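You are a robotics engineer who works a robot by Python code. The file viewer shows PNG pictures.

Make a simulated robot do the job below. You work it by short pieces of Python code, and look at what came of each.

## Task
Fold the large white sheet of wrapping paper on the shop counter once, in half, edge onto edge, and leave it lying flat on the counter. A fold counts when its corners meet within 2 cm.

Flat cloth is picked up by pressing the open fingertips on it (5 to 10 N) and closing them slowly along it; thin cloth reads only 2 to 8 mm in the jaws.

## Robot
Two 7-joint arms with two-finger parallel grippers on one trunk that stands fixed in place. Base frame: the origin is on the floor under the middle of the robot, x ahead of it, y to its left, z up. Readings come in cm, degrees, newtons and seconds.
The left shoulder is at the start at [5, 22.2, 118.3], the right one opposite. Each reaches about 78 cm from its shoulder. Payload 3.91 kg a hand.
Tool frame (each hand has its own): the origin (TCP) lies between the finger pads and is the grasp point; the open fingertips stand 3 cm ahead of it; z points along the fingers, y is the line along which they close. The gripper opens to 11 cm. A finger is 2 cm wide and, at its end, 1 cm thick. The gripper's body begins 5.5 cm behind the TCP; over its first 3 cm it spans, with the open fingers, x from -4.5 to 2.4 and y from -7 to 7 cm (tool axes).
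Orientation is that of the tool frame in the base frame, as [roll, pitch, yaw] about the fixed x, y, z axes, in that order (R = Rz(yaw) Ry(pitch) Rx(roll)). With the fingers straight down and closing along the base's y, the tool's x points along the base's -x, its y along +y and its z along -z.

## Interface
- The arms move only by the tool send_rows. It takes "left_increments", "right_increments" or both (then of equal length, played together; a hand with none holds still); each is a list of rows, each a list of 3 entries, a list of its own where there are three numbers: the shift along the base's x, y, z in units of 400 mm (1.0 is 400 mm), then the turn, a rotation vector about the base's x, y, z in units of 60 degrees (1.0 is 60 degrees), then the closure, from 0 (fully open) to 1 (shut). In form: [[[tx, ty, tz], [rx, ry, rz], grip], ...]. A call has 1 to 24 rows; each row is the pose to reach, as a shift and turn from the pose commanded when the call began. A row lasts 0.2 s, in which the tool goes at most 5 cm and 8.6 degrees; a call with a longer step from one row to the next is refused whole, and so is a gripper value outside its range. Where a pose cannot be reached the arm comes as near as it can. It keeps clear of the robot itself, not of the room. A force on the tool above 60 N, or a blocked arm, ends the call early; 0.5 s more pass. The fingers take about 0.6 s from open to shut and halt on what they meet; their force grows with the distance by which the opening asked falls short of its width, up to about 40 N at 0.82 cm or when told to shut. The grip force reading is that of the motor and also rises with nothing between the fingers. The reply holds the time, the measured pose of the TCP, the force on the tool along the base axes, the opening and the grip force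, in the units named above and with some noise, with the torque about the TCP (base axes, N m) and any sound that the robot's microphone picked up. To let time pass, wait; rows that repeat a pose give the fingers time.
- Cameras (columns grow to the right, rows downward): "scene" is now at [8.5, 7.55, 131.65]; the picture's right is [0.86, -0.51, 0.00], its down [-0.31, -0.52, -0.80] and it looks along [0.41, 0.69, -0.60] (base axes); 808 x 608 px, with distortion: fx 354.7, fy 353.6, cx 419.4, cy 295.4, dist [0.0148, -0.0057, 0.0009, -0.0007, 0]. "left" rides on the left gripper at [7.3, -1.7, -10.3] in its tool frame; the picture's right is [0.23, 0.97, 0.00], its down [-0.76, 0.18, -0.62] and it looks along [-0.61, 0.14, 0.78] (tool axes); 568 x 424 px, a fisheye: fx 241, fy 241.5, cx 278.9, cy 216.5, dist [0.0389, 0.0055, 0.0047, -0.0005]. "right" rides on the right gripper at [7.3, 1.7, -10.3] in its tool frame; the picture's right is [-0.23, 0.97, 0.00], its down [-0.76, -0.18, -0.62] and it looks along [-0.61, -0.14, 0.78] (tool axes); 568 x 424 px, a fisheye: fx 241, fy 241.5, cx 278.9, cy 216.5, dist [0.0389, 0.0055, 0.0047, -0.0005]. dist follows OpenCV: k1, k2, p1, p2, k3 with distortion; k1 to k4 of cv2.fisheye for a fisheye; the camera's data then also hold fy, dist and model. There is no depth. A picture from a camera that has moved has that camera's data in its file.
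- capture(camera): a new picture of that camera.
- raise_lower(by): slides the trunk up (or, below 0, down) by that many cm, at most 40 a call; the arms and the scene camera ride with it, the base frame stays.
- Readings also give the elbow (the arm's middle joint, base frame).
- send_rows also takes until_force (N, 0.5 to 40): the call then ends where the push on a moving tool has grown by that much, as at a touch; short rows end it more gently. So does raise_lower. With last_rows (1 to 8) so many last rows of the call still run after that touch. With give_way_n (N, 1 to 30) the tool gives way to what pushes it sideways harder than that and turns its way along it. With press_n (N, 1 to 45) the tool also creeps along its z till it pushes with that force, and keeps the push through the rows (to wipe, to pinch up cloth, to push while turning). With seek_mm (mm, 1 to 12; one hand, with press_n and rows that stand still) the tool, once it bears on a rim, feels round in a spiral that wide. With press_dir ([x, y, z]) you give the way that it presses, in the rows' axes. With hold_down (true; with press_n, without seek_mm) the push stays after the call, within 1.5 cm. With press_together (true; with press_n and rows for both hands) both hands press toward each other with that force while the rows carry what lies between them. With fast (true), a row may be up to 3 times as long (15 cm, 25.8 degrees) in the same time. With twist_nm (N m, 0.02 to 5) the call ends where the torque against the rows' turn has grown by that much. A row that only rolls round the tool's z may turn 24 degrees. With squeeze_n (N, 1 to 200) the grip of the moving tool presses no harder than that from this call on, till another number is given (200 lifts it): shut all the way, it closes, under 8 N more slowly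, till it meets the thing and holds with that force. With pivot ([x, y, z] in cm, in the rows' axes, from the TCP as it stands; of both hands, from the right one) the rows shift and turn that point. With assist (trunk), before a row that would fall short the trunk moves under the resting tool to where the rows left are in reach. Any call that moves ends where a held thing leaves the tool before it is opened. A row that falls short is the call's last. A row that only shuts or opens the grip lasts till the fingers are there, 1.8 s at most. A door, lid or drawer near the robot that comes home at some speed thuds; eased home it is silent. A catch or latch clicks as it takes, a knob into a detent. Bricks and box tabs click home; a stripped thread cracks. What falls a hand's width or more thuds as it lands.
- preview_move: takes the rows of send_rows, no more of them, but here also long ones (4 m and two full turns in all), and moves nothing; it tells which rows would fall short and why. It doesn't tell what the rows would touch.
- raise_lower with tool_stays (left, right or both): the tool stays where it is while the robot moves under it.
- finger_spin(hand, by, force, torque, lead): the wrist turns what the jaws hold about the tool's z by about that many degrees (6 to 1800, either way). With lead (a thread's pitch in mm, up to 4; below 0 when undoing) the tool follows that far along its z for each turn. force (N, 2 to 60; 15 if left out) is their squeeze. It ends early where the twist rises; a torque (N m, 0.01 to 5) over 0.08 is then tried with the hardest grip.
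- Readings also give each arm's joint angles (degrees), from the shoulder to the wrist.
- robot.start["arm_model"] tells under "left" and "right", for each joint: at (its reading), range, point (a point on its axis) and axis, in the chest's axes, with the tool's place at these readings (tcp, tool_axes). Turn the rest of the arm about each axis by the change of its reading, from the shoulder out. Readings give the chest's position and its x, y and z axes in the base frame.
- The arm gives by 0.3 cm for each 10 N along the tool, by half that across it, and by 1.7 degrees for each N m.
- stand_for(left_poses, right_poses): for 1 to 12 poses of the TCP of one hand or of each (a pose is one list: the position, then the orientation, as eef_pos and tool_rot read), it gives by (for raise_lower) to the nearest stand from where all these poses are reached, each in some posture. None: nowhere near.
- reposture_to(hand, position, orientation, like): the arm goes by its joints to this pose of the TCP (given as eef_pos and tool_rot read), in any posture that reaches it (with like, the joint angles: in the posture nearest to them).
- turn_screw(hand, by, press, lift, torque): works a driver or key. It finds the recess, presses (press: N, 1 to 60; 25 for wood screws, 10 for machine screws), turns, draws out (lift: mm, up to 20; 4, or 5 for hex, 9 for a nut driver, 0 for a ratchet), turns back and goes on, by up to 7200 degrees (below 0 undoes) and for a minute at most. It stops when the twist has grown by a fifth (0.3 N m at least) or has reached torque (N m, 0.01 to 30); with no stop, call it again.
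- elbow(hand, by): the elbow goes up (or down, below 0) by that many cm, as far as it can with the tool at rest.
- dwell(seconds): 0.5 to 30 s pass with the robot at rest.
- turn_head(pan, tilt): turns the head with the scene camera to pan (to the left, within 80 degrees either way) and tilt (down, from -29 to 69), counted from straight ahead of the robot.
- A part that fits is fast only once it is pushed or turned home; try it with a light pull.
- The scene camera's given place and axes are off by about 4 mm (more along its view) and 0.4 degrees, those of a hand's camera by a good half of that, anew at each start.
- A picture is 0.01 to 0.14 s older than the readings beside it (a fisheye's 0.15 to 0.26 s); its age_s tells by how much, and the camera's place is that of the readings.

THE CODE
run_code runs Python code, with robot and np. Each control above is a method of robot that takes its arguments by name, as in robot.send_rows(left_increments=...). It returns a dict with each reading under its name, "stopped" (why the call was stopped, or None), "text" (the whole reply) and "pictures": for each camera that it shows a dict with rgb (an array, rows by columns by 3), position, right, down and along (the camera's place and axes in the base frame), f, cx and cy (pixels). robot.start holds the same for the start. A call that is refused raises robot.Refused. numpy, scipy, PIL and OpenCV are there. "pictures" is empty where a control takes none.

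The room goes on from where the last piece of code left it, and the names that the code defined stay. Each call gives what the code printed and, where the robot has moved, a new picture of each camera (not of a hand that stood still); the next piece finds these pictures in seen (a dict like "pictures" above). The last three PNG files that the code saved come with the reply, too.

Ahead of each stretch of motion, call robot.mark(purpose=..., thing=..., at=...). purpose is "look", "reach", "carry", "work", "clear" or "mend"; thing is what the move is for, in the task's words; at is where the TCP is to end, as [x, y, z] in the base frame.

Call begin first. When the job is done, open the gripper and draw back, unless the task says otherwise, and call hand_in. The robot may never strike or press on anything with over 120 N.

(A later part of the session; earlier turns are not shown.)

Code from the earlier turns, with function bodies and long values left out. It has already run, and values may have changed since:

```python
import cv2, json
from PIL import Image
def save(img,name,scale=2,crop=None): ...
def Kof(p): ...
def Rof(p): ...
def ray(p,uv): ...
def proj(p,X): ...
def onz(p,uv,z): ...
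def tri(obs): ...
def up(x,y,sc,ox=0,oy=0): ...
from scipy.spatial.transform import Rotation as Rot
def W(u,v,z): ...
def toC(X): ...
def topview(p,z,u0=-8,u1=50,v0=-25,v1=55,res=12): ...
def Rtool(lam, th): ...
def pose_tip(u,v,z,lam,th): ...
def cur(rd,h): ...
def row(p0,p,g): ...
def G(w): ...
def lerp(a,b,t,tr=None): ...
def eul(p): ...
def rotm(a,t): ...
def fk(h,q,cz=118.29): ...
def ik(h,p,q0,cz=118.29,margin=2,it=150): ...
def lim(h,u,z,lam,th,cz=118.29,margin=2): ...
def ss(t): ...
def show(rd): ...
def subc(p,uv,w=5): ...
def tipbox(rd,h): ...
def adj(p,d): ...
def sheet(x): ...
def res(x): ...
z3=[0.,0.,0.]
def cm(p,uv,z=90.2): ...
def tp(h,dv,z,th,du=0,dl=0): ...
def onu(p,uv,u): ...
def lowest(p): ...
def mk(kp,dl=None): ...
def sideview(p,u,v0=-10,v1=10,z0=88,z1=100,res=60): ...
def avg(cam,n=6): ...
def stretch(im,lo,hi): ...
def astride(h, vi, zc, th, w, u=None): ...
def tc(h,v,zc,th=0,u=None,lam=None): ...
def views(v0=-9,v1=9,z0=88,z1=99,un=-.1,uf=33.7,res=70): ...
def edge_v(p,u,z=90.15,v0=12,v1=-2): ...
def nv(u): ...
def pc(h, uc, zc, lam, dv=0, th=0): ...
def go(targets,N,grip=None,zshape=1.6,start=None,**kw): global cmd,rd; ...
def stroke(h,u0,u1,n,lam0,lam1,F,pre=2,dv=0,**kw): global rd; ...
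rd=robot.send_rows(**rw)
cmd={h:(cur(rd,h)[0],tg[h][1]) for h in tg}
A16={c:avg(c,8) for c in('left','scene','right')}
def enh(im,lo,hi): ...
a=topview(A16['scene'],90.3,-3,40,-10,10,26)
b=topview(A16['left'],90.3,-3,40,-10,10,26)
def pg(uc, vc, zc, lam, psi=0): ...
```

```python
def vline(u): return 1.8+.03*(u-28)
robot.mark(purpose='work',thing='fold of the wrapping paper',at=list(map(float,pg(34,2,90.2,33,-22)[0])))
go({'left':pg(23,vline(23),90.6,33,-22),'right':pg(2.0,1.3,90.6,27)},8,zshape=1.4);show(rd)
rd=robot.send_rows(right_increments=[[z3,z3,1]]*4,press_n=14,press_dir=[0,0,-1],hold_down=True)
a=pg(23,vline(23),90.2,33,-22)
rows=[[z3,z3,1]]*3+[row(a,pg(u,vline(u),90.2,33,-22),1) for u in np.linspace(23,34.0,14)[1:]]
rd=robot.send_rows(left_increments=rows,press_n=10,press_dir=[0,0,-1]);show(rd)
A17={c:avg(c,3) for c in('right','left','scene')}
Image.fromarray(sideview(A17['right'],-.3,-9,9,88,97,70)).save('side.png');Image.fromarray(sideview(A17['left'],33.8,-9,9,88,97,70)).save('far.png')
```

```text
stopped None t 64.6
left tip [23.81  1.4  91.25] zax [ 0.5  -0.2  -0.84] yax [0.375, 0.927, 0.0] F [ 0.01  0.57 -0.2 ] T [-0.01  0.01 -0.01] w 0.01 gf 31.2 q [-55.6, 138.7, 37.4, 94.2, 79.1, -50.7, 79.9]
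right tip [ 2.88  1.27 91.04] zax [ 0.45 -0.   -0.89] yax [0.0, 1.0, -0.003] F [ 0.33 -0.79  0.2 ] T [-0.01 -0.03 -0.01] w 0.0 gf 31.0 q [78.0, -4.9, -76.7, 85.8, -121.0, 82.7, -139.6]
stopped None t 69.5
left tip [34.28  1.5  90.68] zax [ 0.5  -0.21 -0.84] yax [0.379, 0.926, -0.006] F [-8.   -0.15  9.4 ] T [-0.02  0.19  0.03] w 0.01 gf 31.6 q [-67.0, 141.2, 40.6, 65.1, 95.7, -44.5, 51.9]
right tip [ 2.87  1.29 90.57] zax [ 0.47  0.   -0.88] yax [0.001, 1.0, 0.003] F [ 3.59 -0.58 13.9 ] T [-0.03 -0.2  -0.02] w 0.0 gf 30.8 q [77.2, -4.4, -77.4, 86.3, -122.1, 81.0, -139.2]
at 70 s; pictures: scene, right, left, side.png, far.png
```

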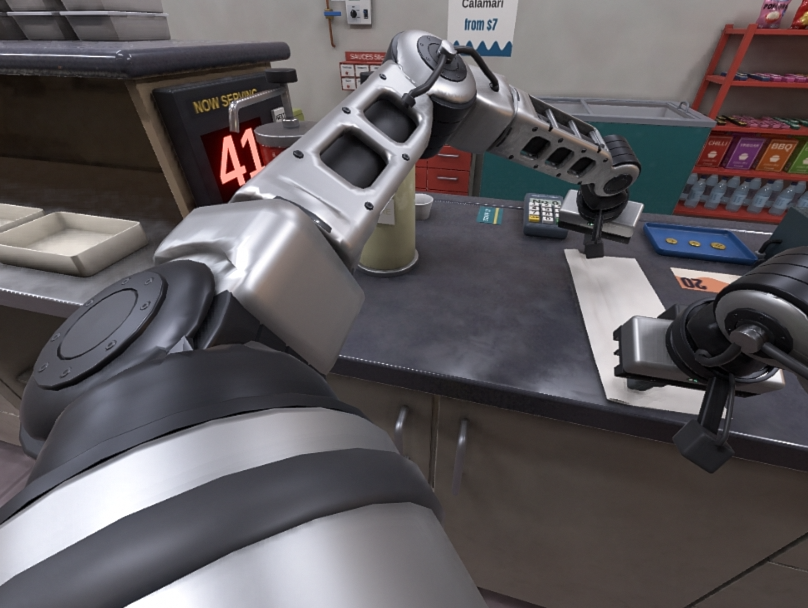

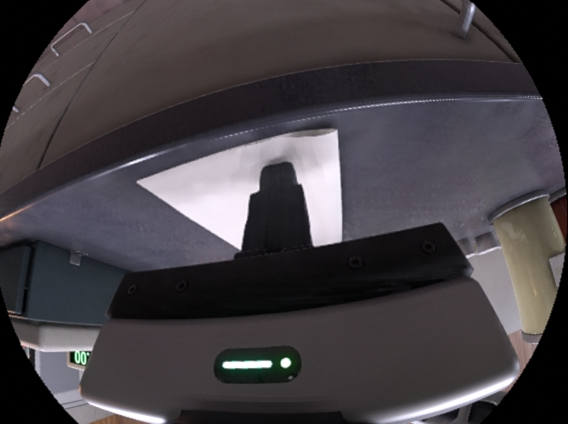

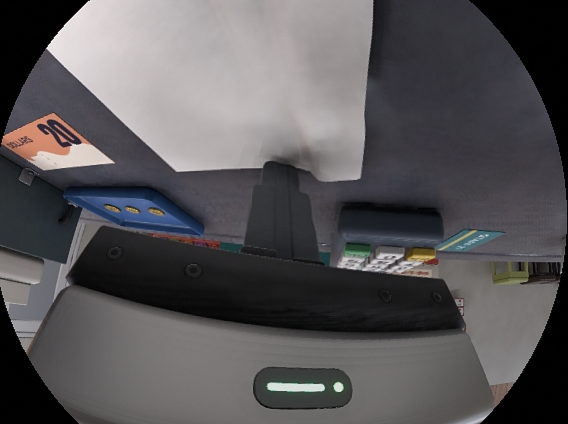

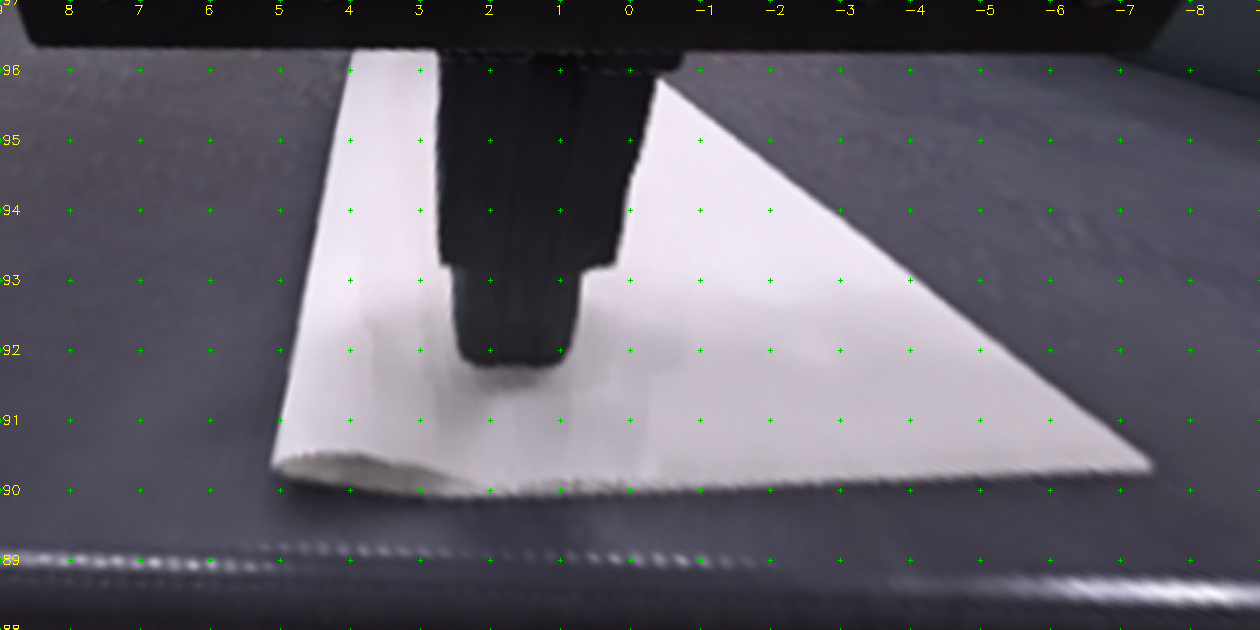

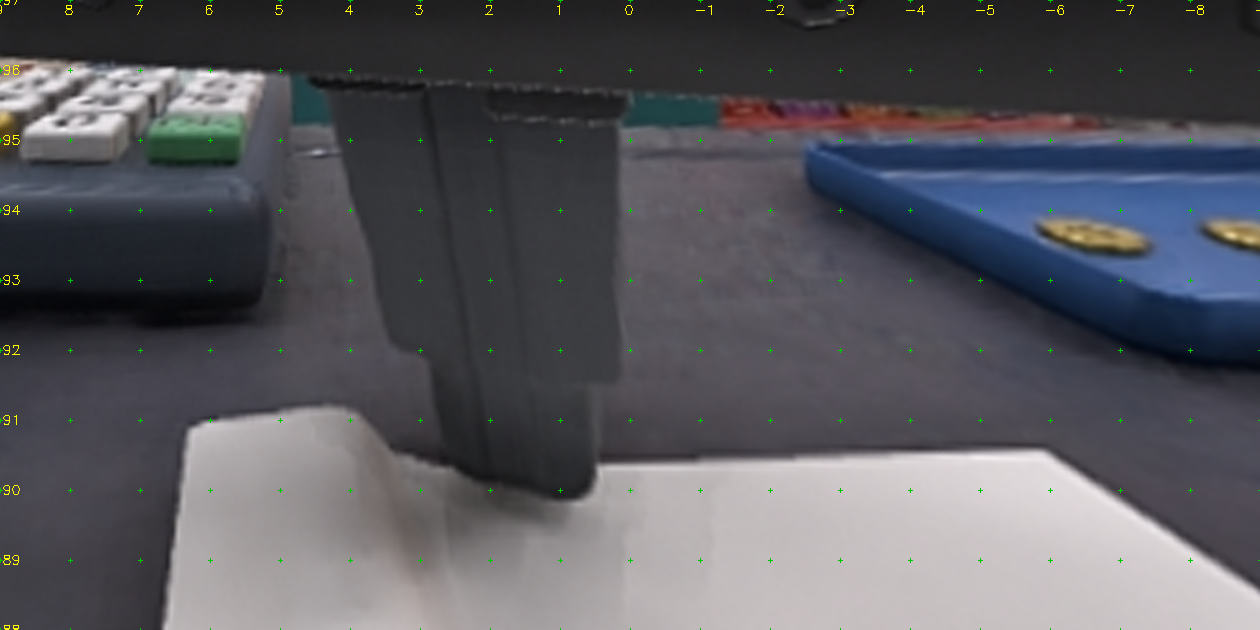

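```python
stt={'left':(cur(rd,'left')[0]-[0,0,.5],pg(34,2,90,33,-22)[1]),'right':(cur(rd,'right')[0]-[0,0,.9],pg(2,1.3,90,27)[1])}
tg={'left':pg(27,5,104,22,-10),'right':pg(-5,-4,102,24,0)}
N=11;rw={}
for h,d0 in (('left',0),('right',2)):
    rows=[]
    for i in range(1,N+1):
        t=max(0,(i-d0)/(N-d0));p=lerp(stt[h],tg[h],ss(max(0,(t-.2)/.8)));p[0][2]=stt[h][0][2]+(tg[h][0][2]-stt[h][0][2])*ss(t**.8)
        rows.append(row(stt[h],p,1-ss(float(np.clip((t-.35)/.5,0,1)))))
    rw[h+'_increments']=rows
pv=robot.preview_move(**rw);print(pv['text'])
if pv['text'].startswith('every'):
    robot.mark(purpose='clear',thing='sheet of wrapping paper',at=list(map(float,tg['left'][0])))
    rd=robot.send_rows(**rw);show(rd)
    cmd={h:(cur(rd,h)[0],tg[h][1]) for h in tg}
    A18={c:avg(c,5) for c in('right','left','scene')}
    save(A18['scene']['rgb'],'s.png',5,(530,220,770,440));save(A18['left']['rgb'],'l.png',5,(120,0,370,170));save(A18['right']['rgb'],'r.png',5,(180,70,430,270))
```

```text
every row is in reach
stopped None t 72.2
left tip [ 28.31   5.12 104.17] zax [ 0.37 -0.07 -0.93] yax [0.175, 0.985, -0.002] F [-1.07 -0.19  0.2 ] T [-0.01  0.01  0.04] w 10.85 gf 0.2 q [-47.2, 142.4, 39.6, 68.9, 109.9, -71.5, 54.6]
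right tip [ -4.17  -4.09 102.59] zax [ 0.41 -0.   -0.91] yax [-0.001, 1.0, -0.002] F [ 0.55 -0.58 -0.5 ] T [ 0.04 -0.    0.01] w 10.99 gf 0.1 q [88.1, 6.3, -64.4, 96.5, -105.5, 97.2, -141.2]
at 72 s; pictures: scene, right, left, s.png, l.png, r.png
```

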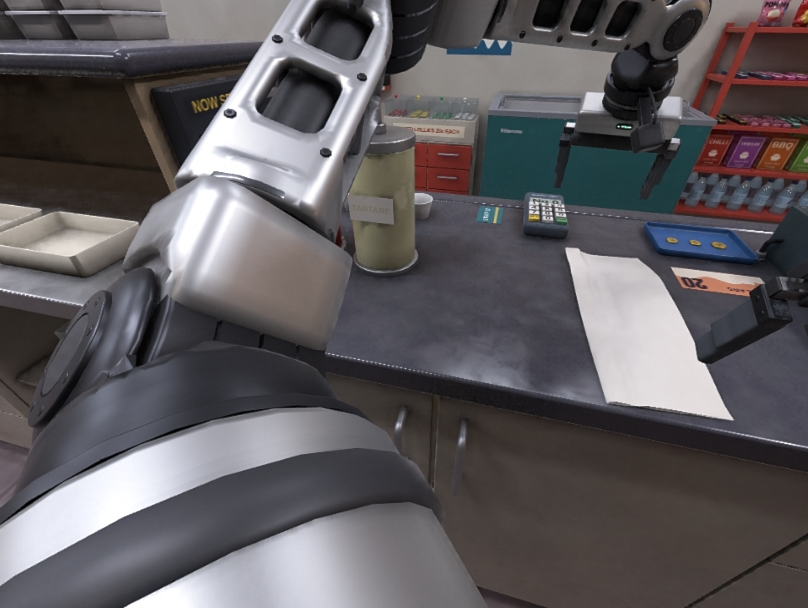

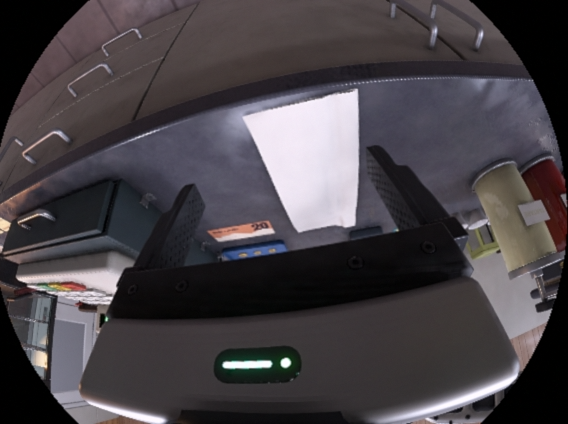

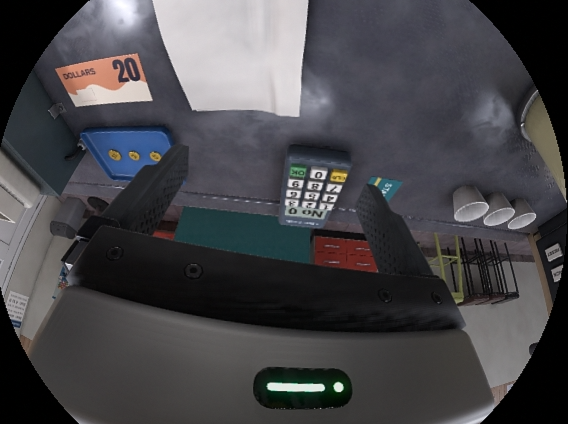

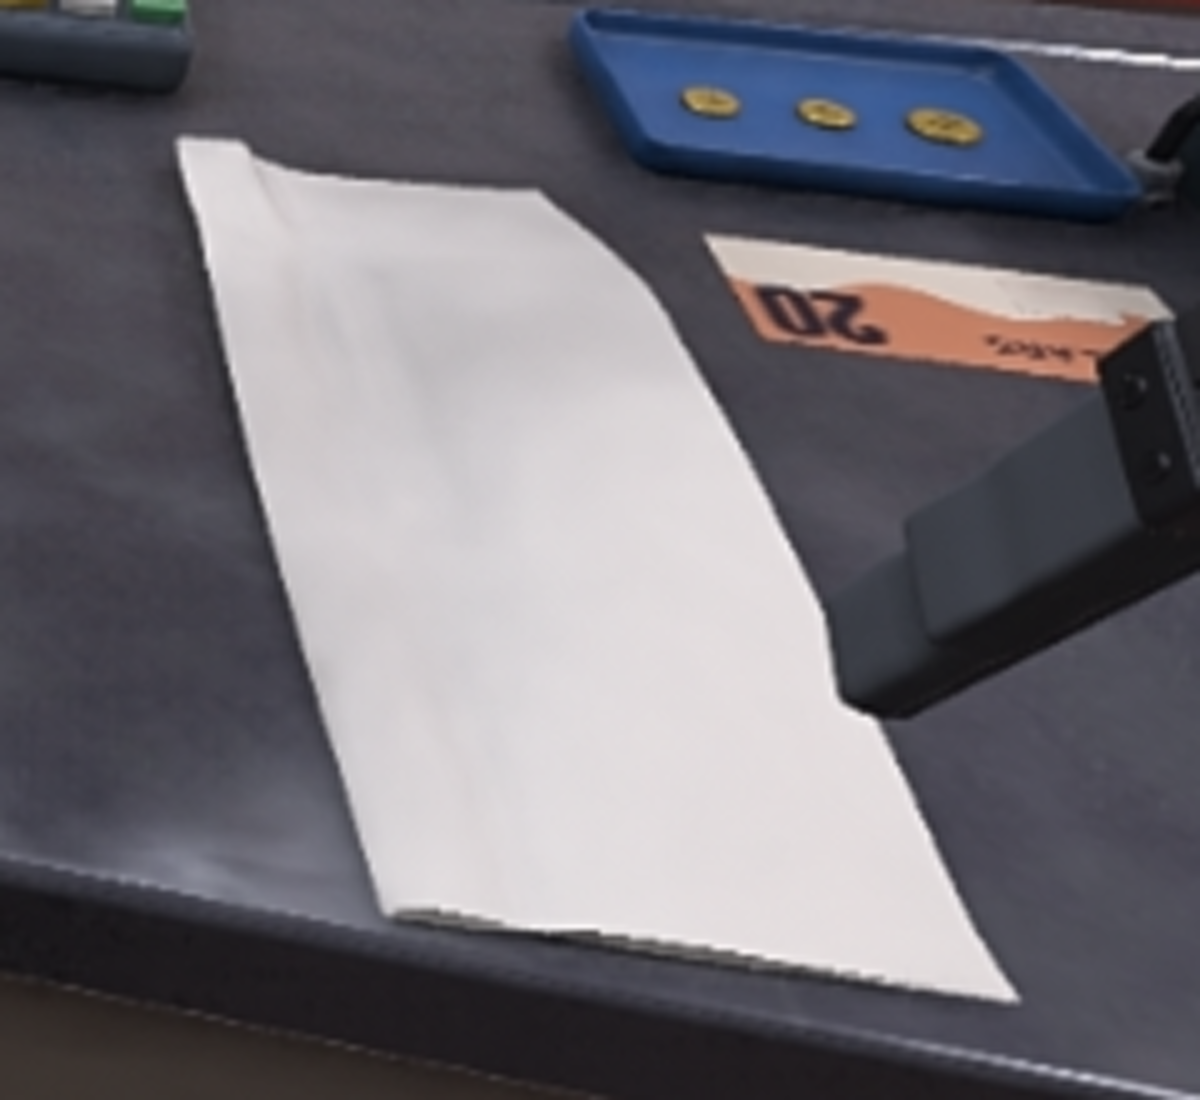

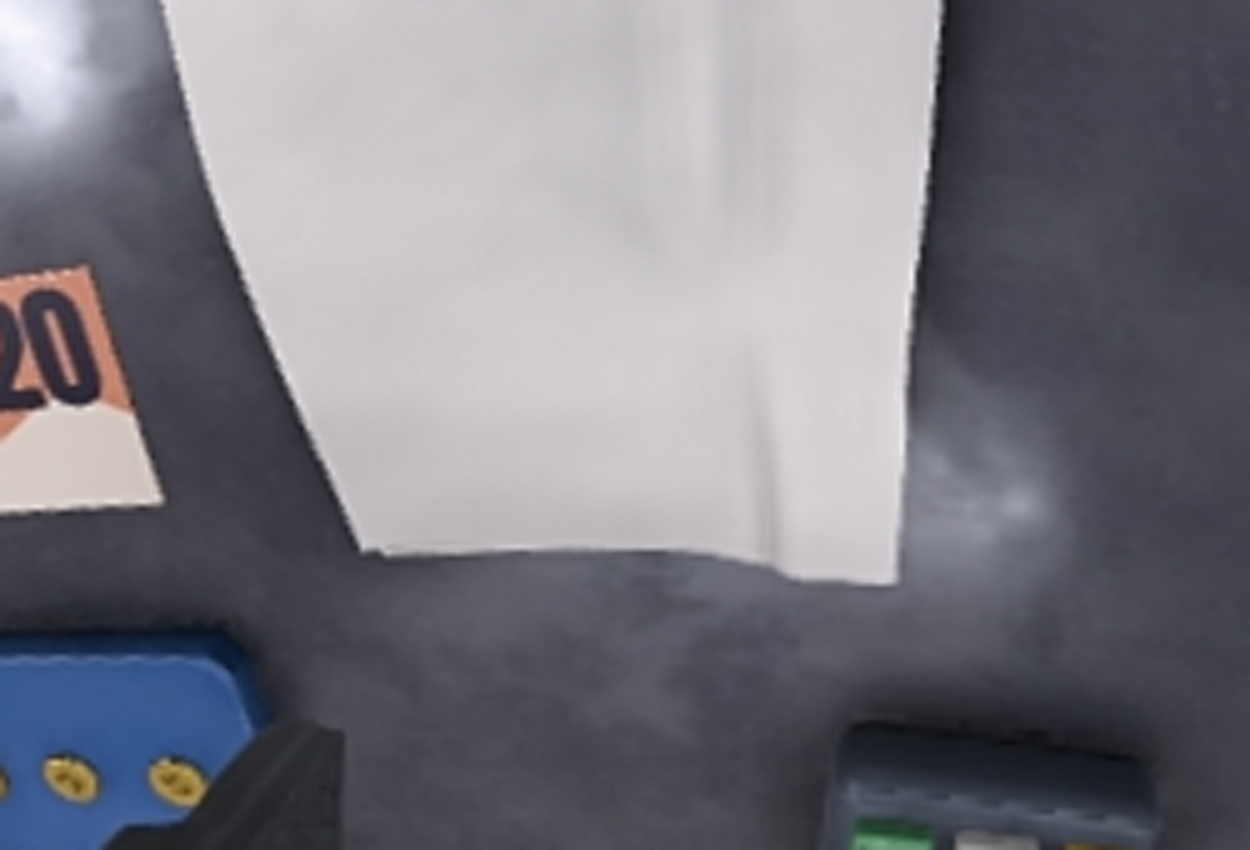

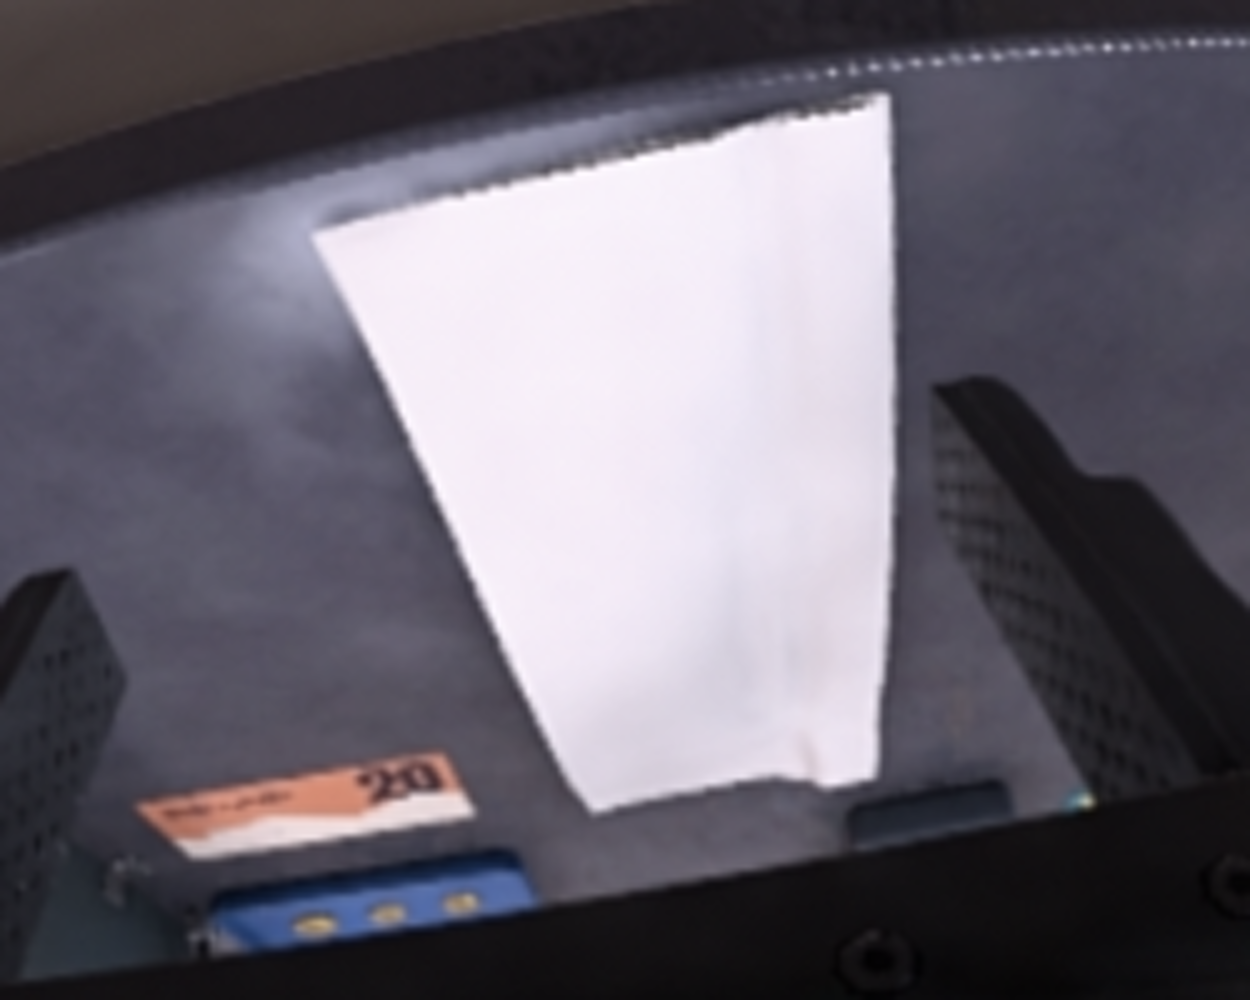

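```python
sS,sL,sR=A18['scene'],A18['left'],A18['right']
def T(*o):
    X,e=tri(o);return toC(X),e
print('near corner',T((sS,up(1020,1001,5,530,220)),(sR,up(311,234,5,180,70))))
print('near fold',T((sS,up(385,914,5,530,220)),(sR,up(889,94,5,180,70))))
print('far top corner',T((sS,up(540,189,5,530,220)),(sL,up(361,552,5,120,0)),(sR,up(593,812,5,180,70))))
print('far lower corner',toC(onz(sL,up(385,557,5,120,0),90.15)),'top on same plane',toC(onz(sL,up(361,552,5,120,0),90.15)))
print('far fold',T((sS,up(176,138,5,530,220)),(sL,up(898,584,5,120,0)),(sR,up(877,778,5,180,70))))
def outline(p,seed):
    g=cv2.cvtColor(p['rgb'],cv2.COLOR_RGB2GRAY);g=cv2.resize(g,None,fx=4,fy=4,interpolation=cv2.INTER_CUBIC)
    m=(g>140).astype(np.uint8);n,lab=cv2.connectedComponents(m);m=(lab==lab[seed[1]*4,seed[0]*4]).astype(np.uint8)
    c=max(cv2.findContours(m,cv2.RETR_EXTERNAL,cv2.CHAIN_APPROX_NONE)[0],key=len)[:,0].astype(float)
    return (c+.5)/4-.5
cs=outline(sS,(640,330));cr=outline(sR,(310,160));cl=outline(sL,(230,50))
# the edge's ray crosses the plane u=const at a line; meet the lines of two cameras
def cut(p,c,u,z,side):
    X=toC(onz(p,c,z));m=(np.abs(X[:,0]-u)<.35)
    if not m.any():return np.nan
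    v=X[m,1];v=v[v<-2] if side<0 else v[v>2]
    return v.mean() if len(v) else np.nan
zs=np.arange(89.5,95,.1)
for side in(-1,1):
  for u in (3,6,10,14,18,21,24,27,30,32):
    o=[]
    for p,c in((sR,cr),(sL,cl)):
        d=np.array([cut(sS,cs,u,z,side)-cut(p,c,u,z,side) for z in zs])
        if np.isfinite(d).sum()>5 and np.nanmin(np.abs(d))<.1:
            i=np.nanargmin(np.abs(d));o.append((round(float(zs[i]),1),round(float(cut(sS,cs,u,zs[i],side)),1)))
        else:o.append(None)
    print('open edge' if side<0 else 'fold',u,o)
```

```text
near corner (array([ 0.07, -7.94, 90.02]), [0.11, 0.11])
near fold (array([-0.78,  4.95, 90.33]), [0.04, 0.04])
far top corner (array([33.86, -6.64, 90.15]), [0.1, 0.08, 0.11])
far lower corner [34.02 -6.13 90.15] top on same plane [33.87 -6.73 90.15]
far fold (array([33.34,  6.22, 91.1 ]), [0.04, 0.02, 0.02])
open edge 3 [(90.0, -7.9), None]
open edge 6 [(90.7, -7.6), None]
open edge 10 [(90.5, -7.6), None]
open edge 14 [(91.6, -7.2), None]
open edge 18 [(91.9, -7.1), None]
open edge 21 [(92.1, -6.9), None]
open edge 24 [(92.2, -6.8), (91.7, -7.3)]
open edge 27 [(91.7, -6.7), (91.5, -7.0)]
open edge 30 [(91.0, -6.7), (90.9, -6.9)]
open edge 32 [(90.4, -6.8), (90.4, -6.8)]
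fold 3 [(90.3, 5.1), None]
fold 6 [(90.2, 5.3), None]
fold 10 [(90.3, 5.5), None]
fold 14 [(90.3, 5.6), None]
fold 18 [(90.5, 5.8), None]
fold 21 [(90.7, 5.9), None]
fold 24 [(90.8, 5.9), (90.7, 5.9)]
fold 27 [(90.8, 5.9), (90.6, 5.9)]
fold 30 [(90.9, 6.1), (90.8, 6.1)]
fold 32 [(91.4, 4.7), (91.9, 5.3)]
at 72 s; pictures: none, as the robot has not moved
```

```python
ims=[]
for p,lo,hi in((sS,185,230),(sL,165,215),(sR,215,252)):
    t=topview(p,90.4,-3,37,-10,9,27);ims.append(enh(t,lo,hi))
Image.fromarray(np.hstack(ims)).save('top.png')
print([cv2.cvtColor(p['rgb'],cv2.COLOR_RGB2GRAY)[y,x] for p,x,y in((sS,640,330),(sL,230,50),(sR,310,160))])
```

```text
[np.uint8(219), np.uint8(201), np.uint8(239)]
at 72 s; pictures: top.png
```

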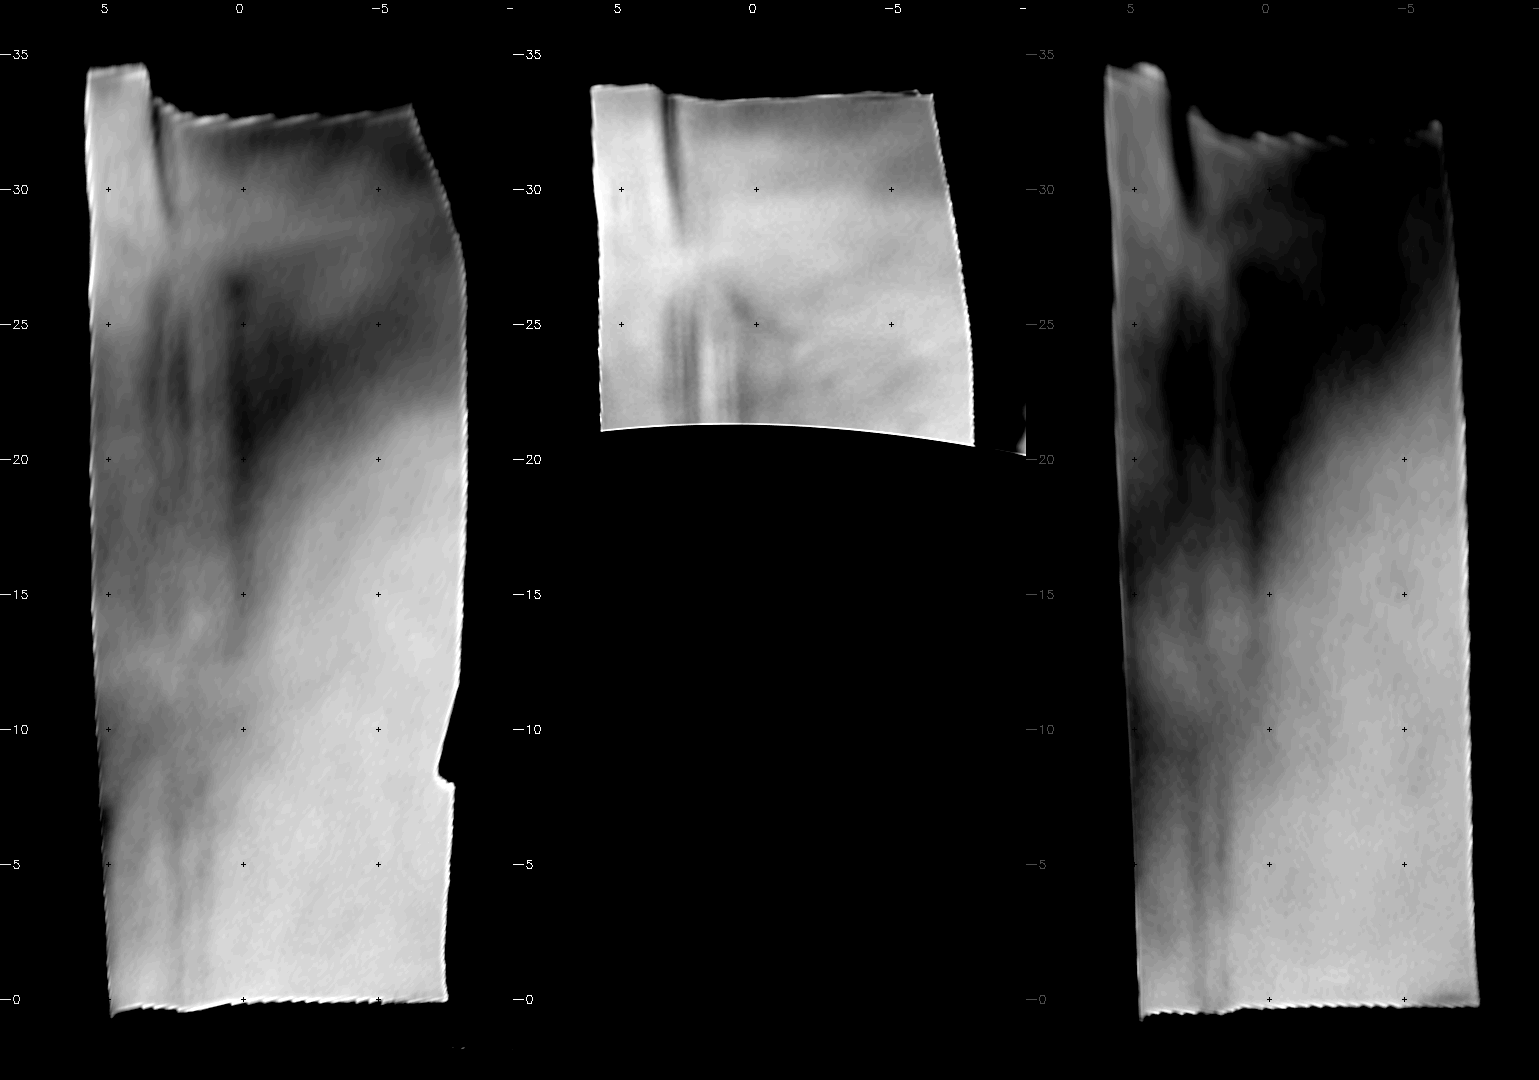

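```python
def Ls(t,z): 
    u=11.8+16.4*t;return pg(u,.55+.03*(u-12),z,14+14*t,-8-12*t)
tg={'left':Ls(0,90.6),'right':pg(1.0,.4,90.6,30)}
pv=robot.preview_move(left_increments=[row(cmd['left'],Ls(t,89.8),1) for t in np.linspace(0,1,8)],right_increments=[row(cmd['right'],pg(1.0,.4,89.8,30),1)]*8);print(pv['text'])
if pv['text'].startswith('every'):
    robot.mark(purpose='reach',thing='fold of the wrapping paper',at=list(map(float,tg['left'][0])))
    N=11;rw={}
    for h in tg:
        rows=[]
        for i in range(1,N+1):
            t=i/N;p=lerp(cmd[h],tg[h],ss(min(1,t*1.2)));p[0][2]=cmd[h][0][2]+(tg[h][0][2]-cmd[h][0][2])*ss(t**1.2)
            rows.append(row(cmd[h],p,ss(min(1,t*1.6))))
        rw[h+'_increments']=rows
    pv=robot.preview_move(**rw);assert pv['text'].startswith('every'),pv['text']
    rd=robot.send_rows(**rw);cmd.update(tg);show(rd)
    robot.mark(purpose='work',thing='fold of the wrapping paper',at=list(map(float,Ls(1,90.2)[0])))
    rd=robot.send_rows(right_increments=[[z3,z3,1]]*4,press_n=14,press_dir=[0,0,-1],hold_down=True)
    a=Ls(0,90.2)
    rows=[[z3,z3,1]]*3+[row(a,Ls(t,90.2),1) for t in np.linspace(0,1,18)[1:]]
    rd=robot.send_rows(left_increments=rows,press_n=9,press_dir=[0,0,-1]);show(rd)
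```

```text
every row is in reach
stopped None t 74.7
left tip [12.93  0.42 90.58] zax [ 0.22 -0.04 -0.98] yax [0.144, 0.99, -0.01] F [7.42 2.64 2.3 ] T [-0.21  0.93 -0.3 ] w 0.0 gf 31.1 q [-56.9, 144.7, 45.4, 94.8, 102.8, -64.6, 87.3]
right tip [ 1.8   0.51 90.92] zax [ 0.52  0.   -0.86] yax [0.001, 1.0, 0.001] F [-7.56 -2.5  -0.4 ] T [ 0.22 -0.7   0.06] w 0.0 gf 28.2 q [76.2, 0.0, -77.3, 93.1, -124.7, 80.0, -137.0]
stopped None t 80.3
left tip [28.51  0.35 90.55] zax [ 0.44 -0.16 -0.88] yax [0.34, 0.94, -0.005] F [-7.49  0.33  9.7 ] T [0.01 0.16 0.02] w 0.0 gf 31.3 q [-63.9, 141.7, 42.4, 74.7, 93.6, -51.8, 61.9]
right tip [ 2.01  0.61 90.69] zax [ 0.52 -0.   -0.85] yax [-0.0, 1.0, -0.001] F [ 3.51 -0.94 13.2 ] T [-0.05 -0.23 -0.03] w 0.0 gf 27.3 q [76.0, -0.5, -77.8, 92.1, -125.0, 79.4, -137.2]
at 80 s; pictures: scene, right, left
```

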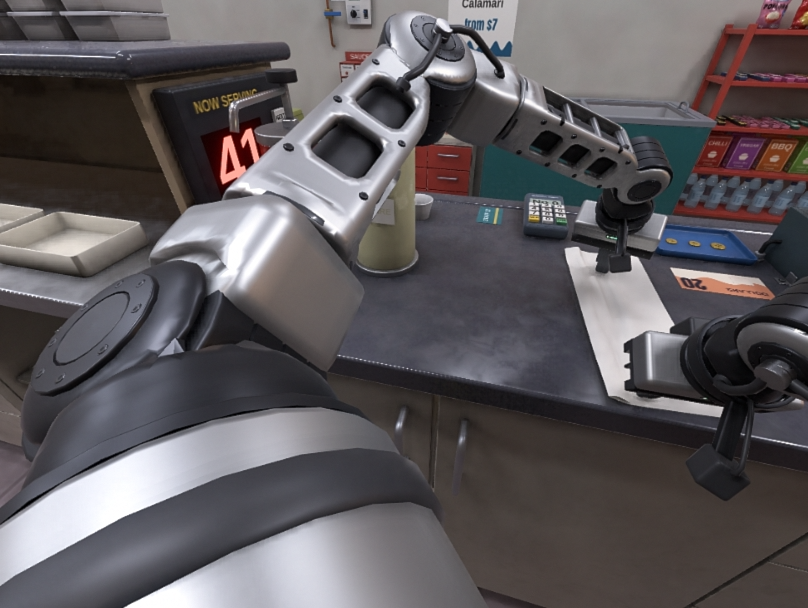

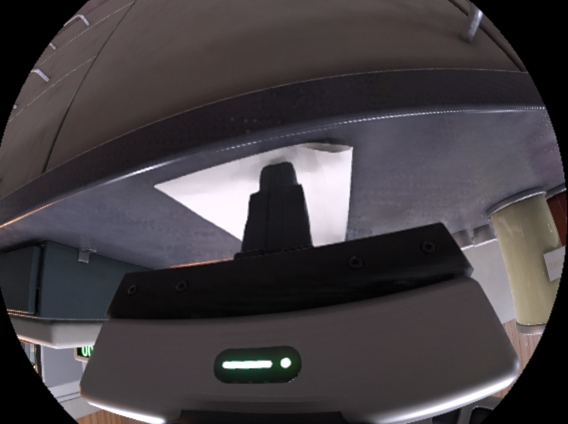

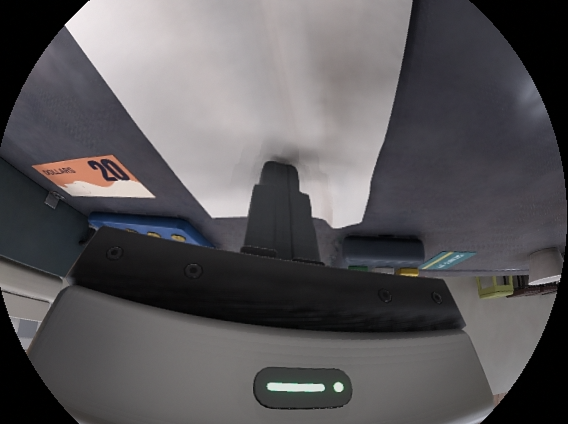

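```python
stt={'left':(cur(rd,'left')[0]-[0,0,.5],Ls(1,90)[1]),'right':(cur(rd,'right')[0]-[0,0,.9],pg(1,.4,90,30)[1])}
tg={'left':pg(26,5,105,22,-10),'right':pg(-6.5,-5.5,103,24,0)}
N=11;rw={}
for h,d0 in (('left',0),('right',2)):
    rows=[]
    for i in range(1,N+1):
        t=max(0,(i-d0)/(N-d0));p=lerp(stt[h],tg[h],ss(max(0,(t-.2)/.8)));p[0][2]=stt[h][0][2]+(tg[h][0][2]-stt[h][0][2])*ss(t**.8)
        rows.append(row(stt[h],p,1-ss(float(np.clip((t-.3)/.45,0,1)))))
    rw[h+'_increments']=rows
pv=robot.preview_move(**rw);print(pv['text'])
if pv['text'].startswith('every'):
    robot.mark(purpose='clear',thing='sheet of wrapping paper',at=list(map(float,tg['left'][0])))
    rd=robot.send_rows(**rw);show(rd)
    cmd={h:(cur(rd,h)[0],tg[h][1]) for h in tg}
    A19={c:avg(c,5) for c in('right','left','scene')}
    save(A19['scene']['rgb'],'s.png',5,(530,220,770,440));save(A19['left']['rgb'],'l.png',5,(120,0,370,170));save(A19['right']['rgb'],'r.png',5,(180,70,430,270))
```

```text
every row is in reach
stopped None t 83.0
left tip [ 27.41   5.08 105.29] zax [ 0.37 -0.06 -0.93] yax [0.169, 0.986, 0.003] F [ 0.21  0.07 -0.6 ] T [ 0.02 -0.01 -0.02] w 10.91 gf 0.0 q [-47.4, 140.4, 45.2, 70.6, 105.9, -76.0, 56.8]
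right tip [ -5.58  -5.56 103.4 ] zax [ 0.41  0.   -0.91] yax [-0.002, 1.0, 0.002] F [0.07 0.07 0.1 ] T [ 0.02  0.05 -0.01] w 10.99 gf 0.0 q [88.7, 10.1, -63.1, 99.1, -103.1, 97.9, -142.1]
at 83 s; pictures: scene, right, left, s.png, l.png, r.png
```

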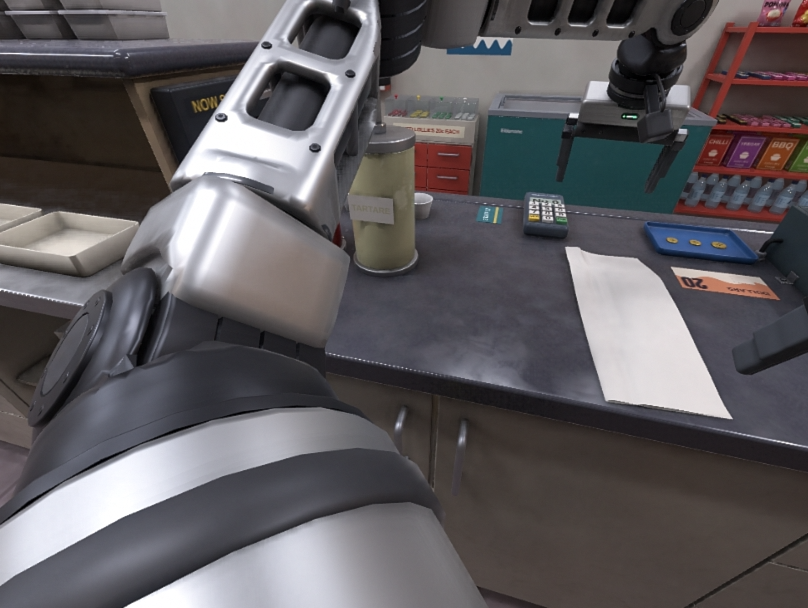

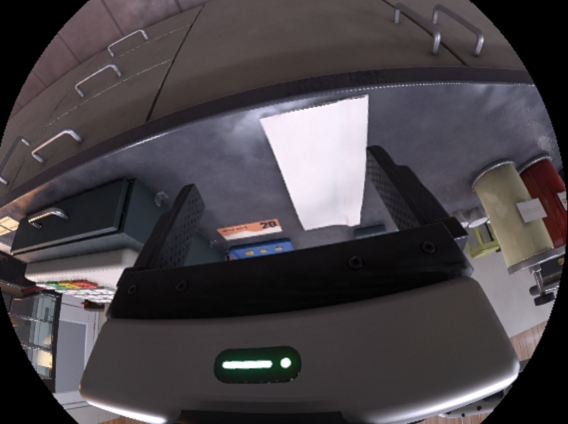

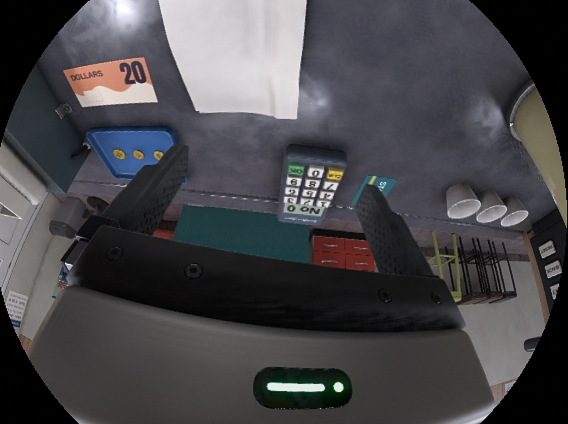

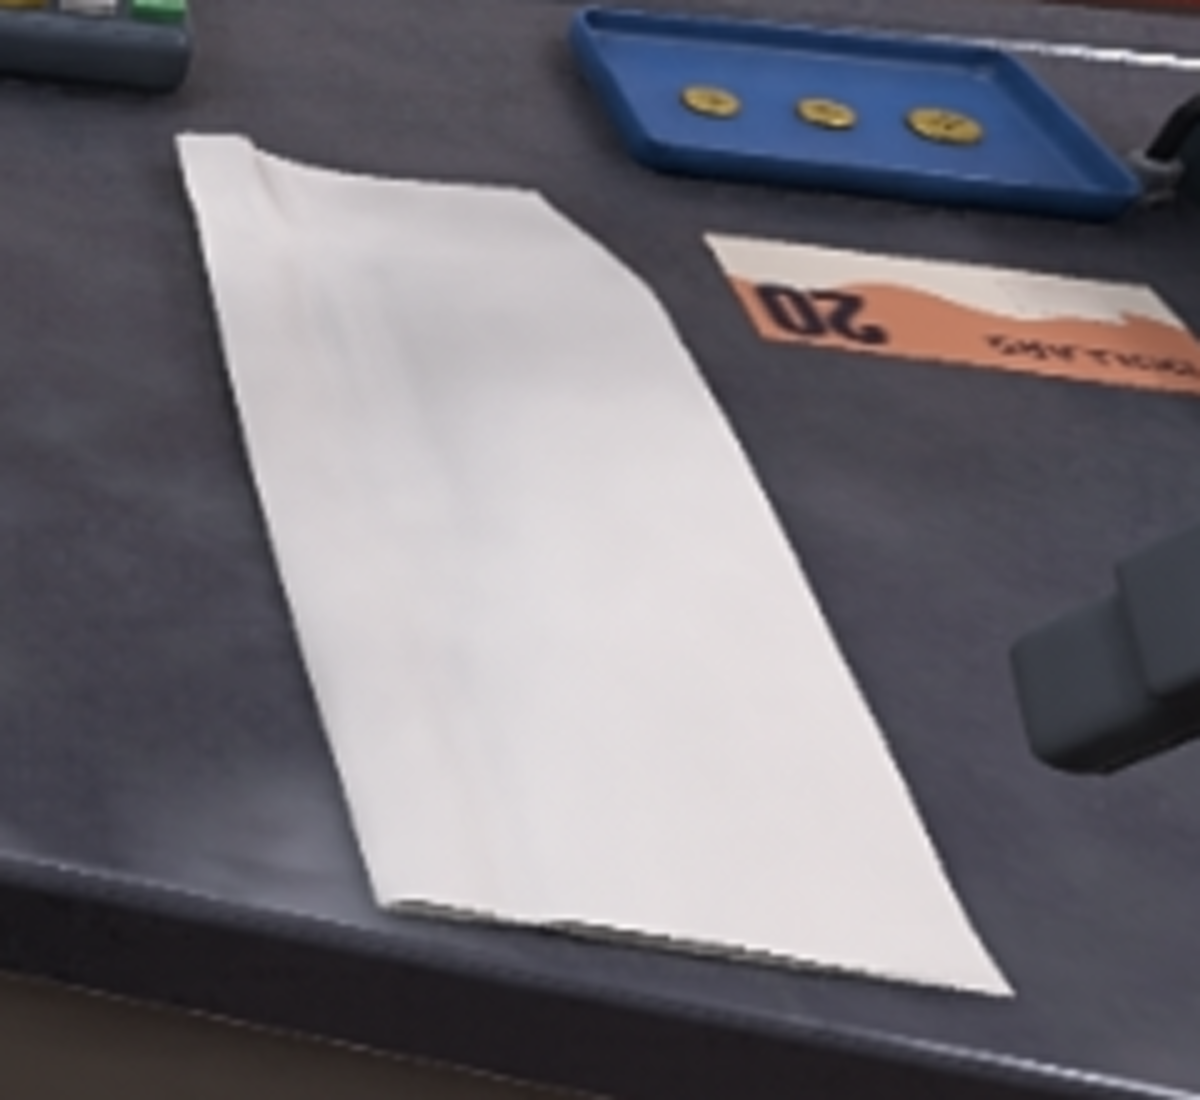

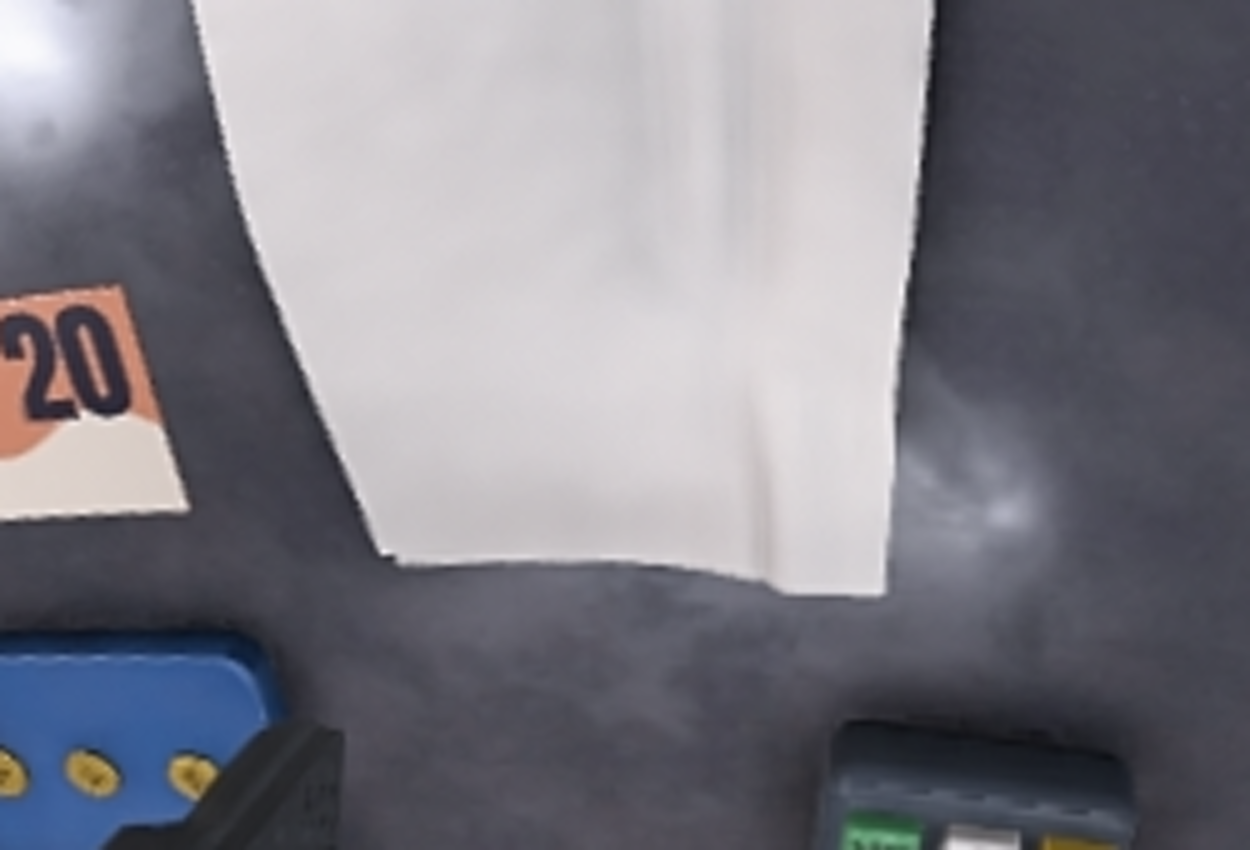

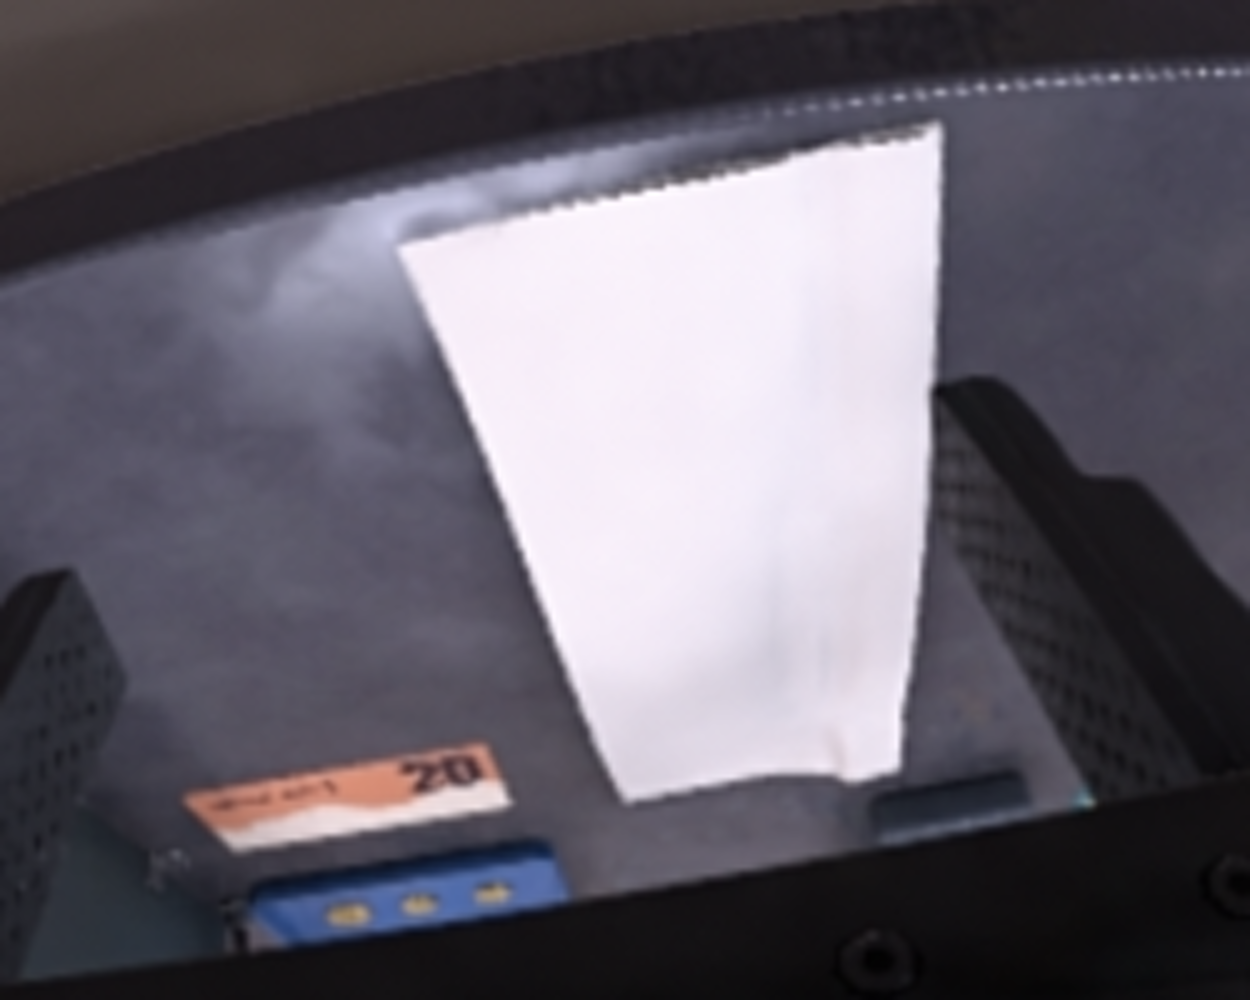

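```python
def heights(A):
    sS,sL,sR=A['scene'],A['left'],A['right']
    cs=outline(sS,(640,330));cr=outline(sR,(320,160));cl=outline(sL,(235,50))
    for side in(-1,1):
        res_=[]
        for u in (3,6,10,14,18,21,24,27,30):
            o=[]
            for p,c in((sR,cr),(sL,cl)):
                d=np.array([cut(sS,cs,u,z,side)-cut(p,c,u,z,side) for z in zs])
                if np.isfinite(d).sum()>5 and np.nanmin(np.abs(d))<.1:
                    i=np.nanargmin(np.abs(d));o.append((round(float(zs[i]-90.1),1),round(float(cut(sS,cs,u,zs[i],side)),1)))
            res_.append((u,o))
        print('open edge' if side<0 else 'fold',res_)
heights(A19)
ims=[enh(topview(A19['scene'],90.4,5,36,-9,8,36),190,228),enh(topview(A19['left'],90.4,5,36,-9,8,36),175,215)]
Image.fromarray(np.hstack(ims)).save('top.png')
```

```text
open edge [(3, [(-0.2, -7.9)]), (6, [(0.5, -7.6)]), (10, [(0.9, -7.4)]), (14, [(1.5, -7.2)]), (18, [(1.8, -7.1)]), (21, [(2.0, -6.9), (1.2, -7.6)]), (24, [(2.1, -6.8), (1.5, -7.3)]), (27, [(1.5, -6.7), (1.3, -7.0)]), (30, [(0.7, -6.8), (0.6, -6.9)])]
fold [(3, [(0.1, 5.2)]), (6, [(-0.0, 5.3)]), (10, [(-0.0, 5.4)]), (14, [(0.2, 5.7)]), (18, [(0.3, 5.8)]), (21, [(0.4, 5.8), (0.4, 5.8)]), (24, [(0.6, 5.9), (0.5, 5.9)]), (27, [(0.6, 5.9), (0.5, 5.9)]), (30, [(0.7, 6.1), (0.7, 6.1)])]
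at 83 s; pictures: top.png
```

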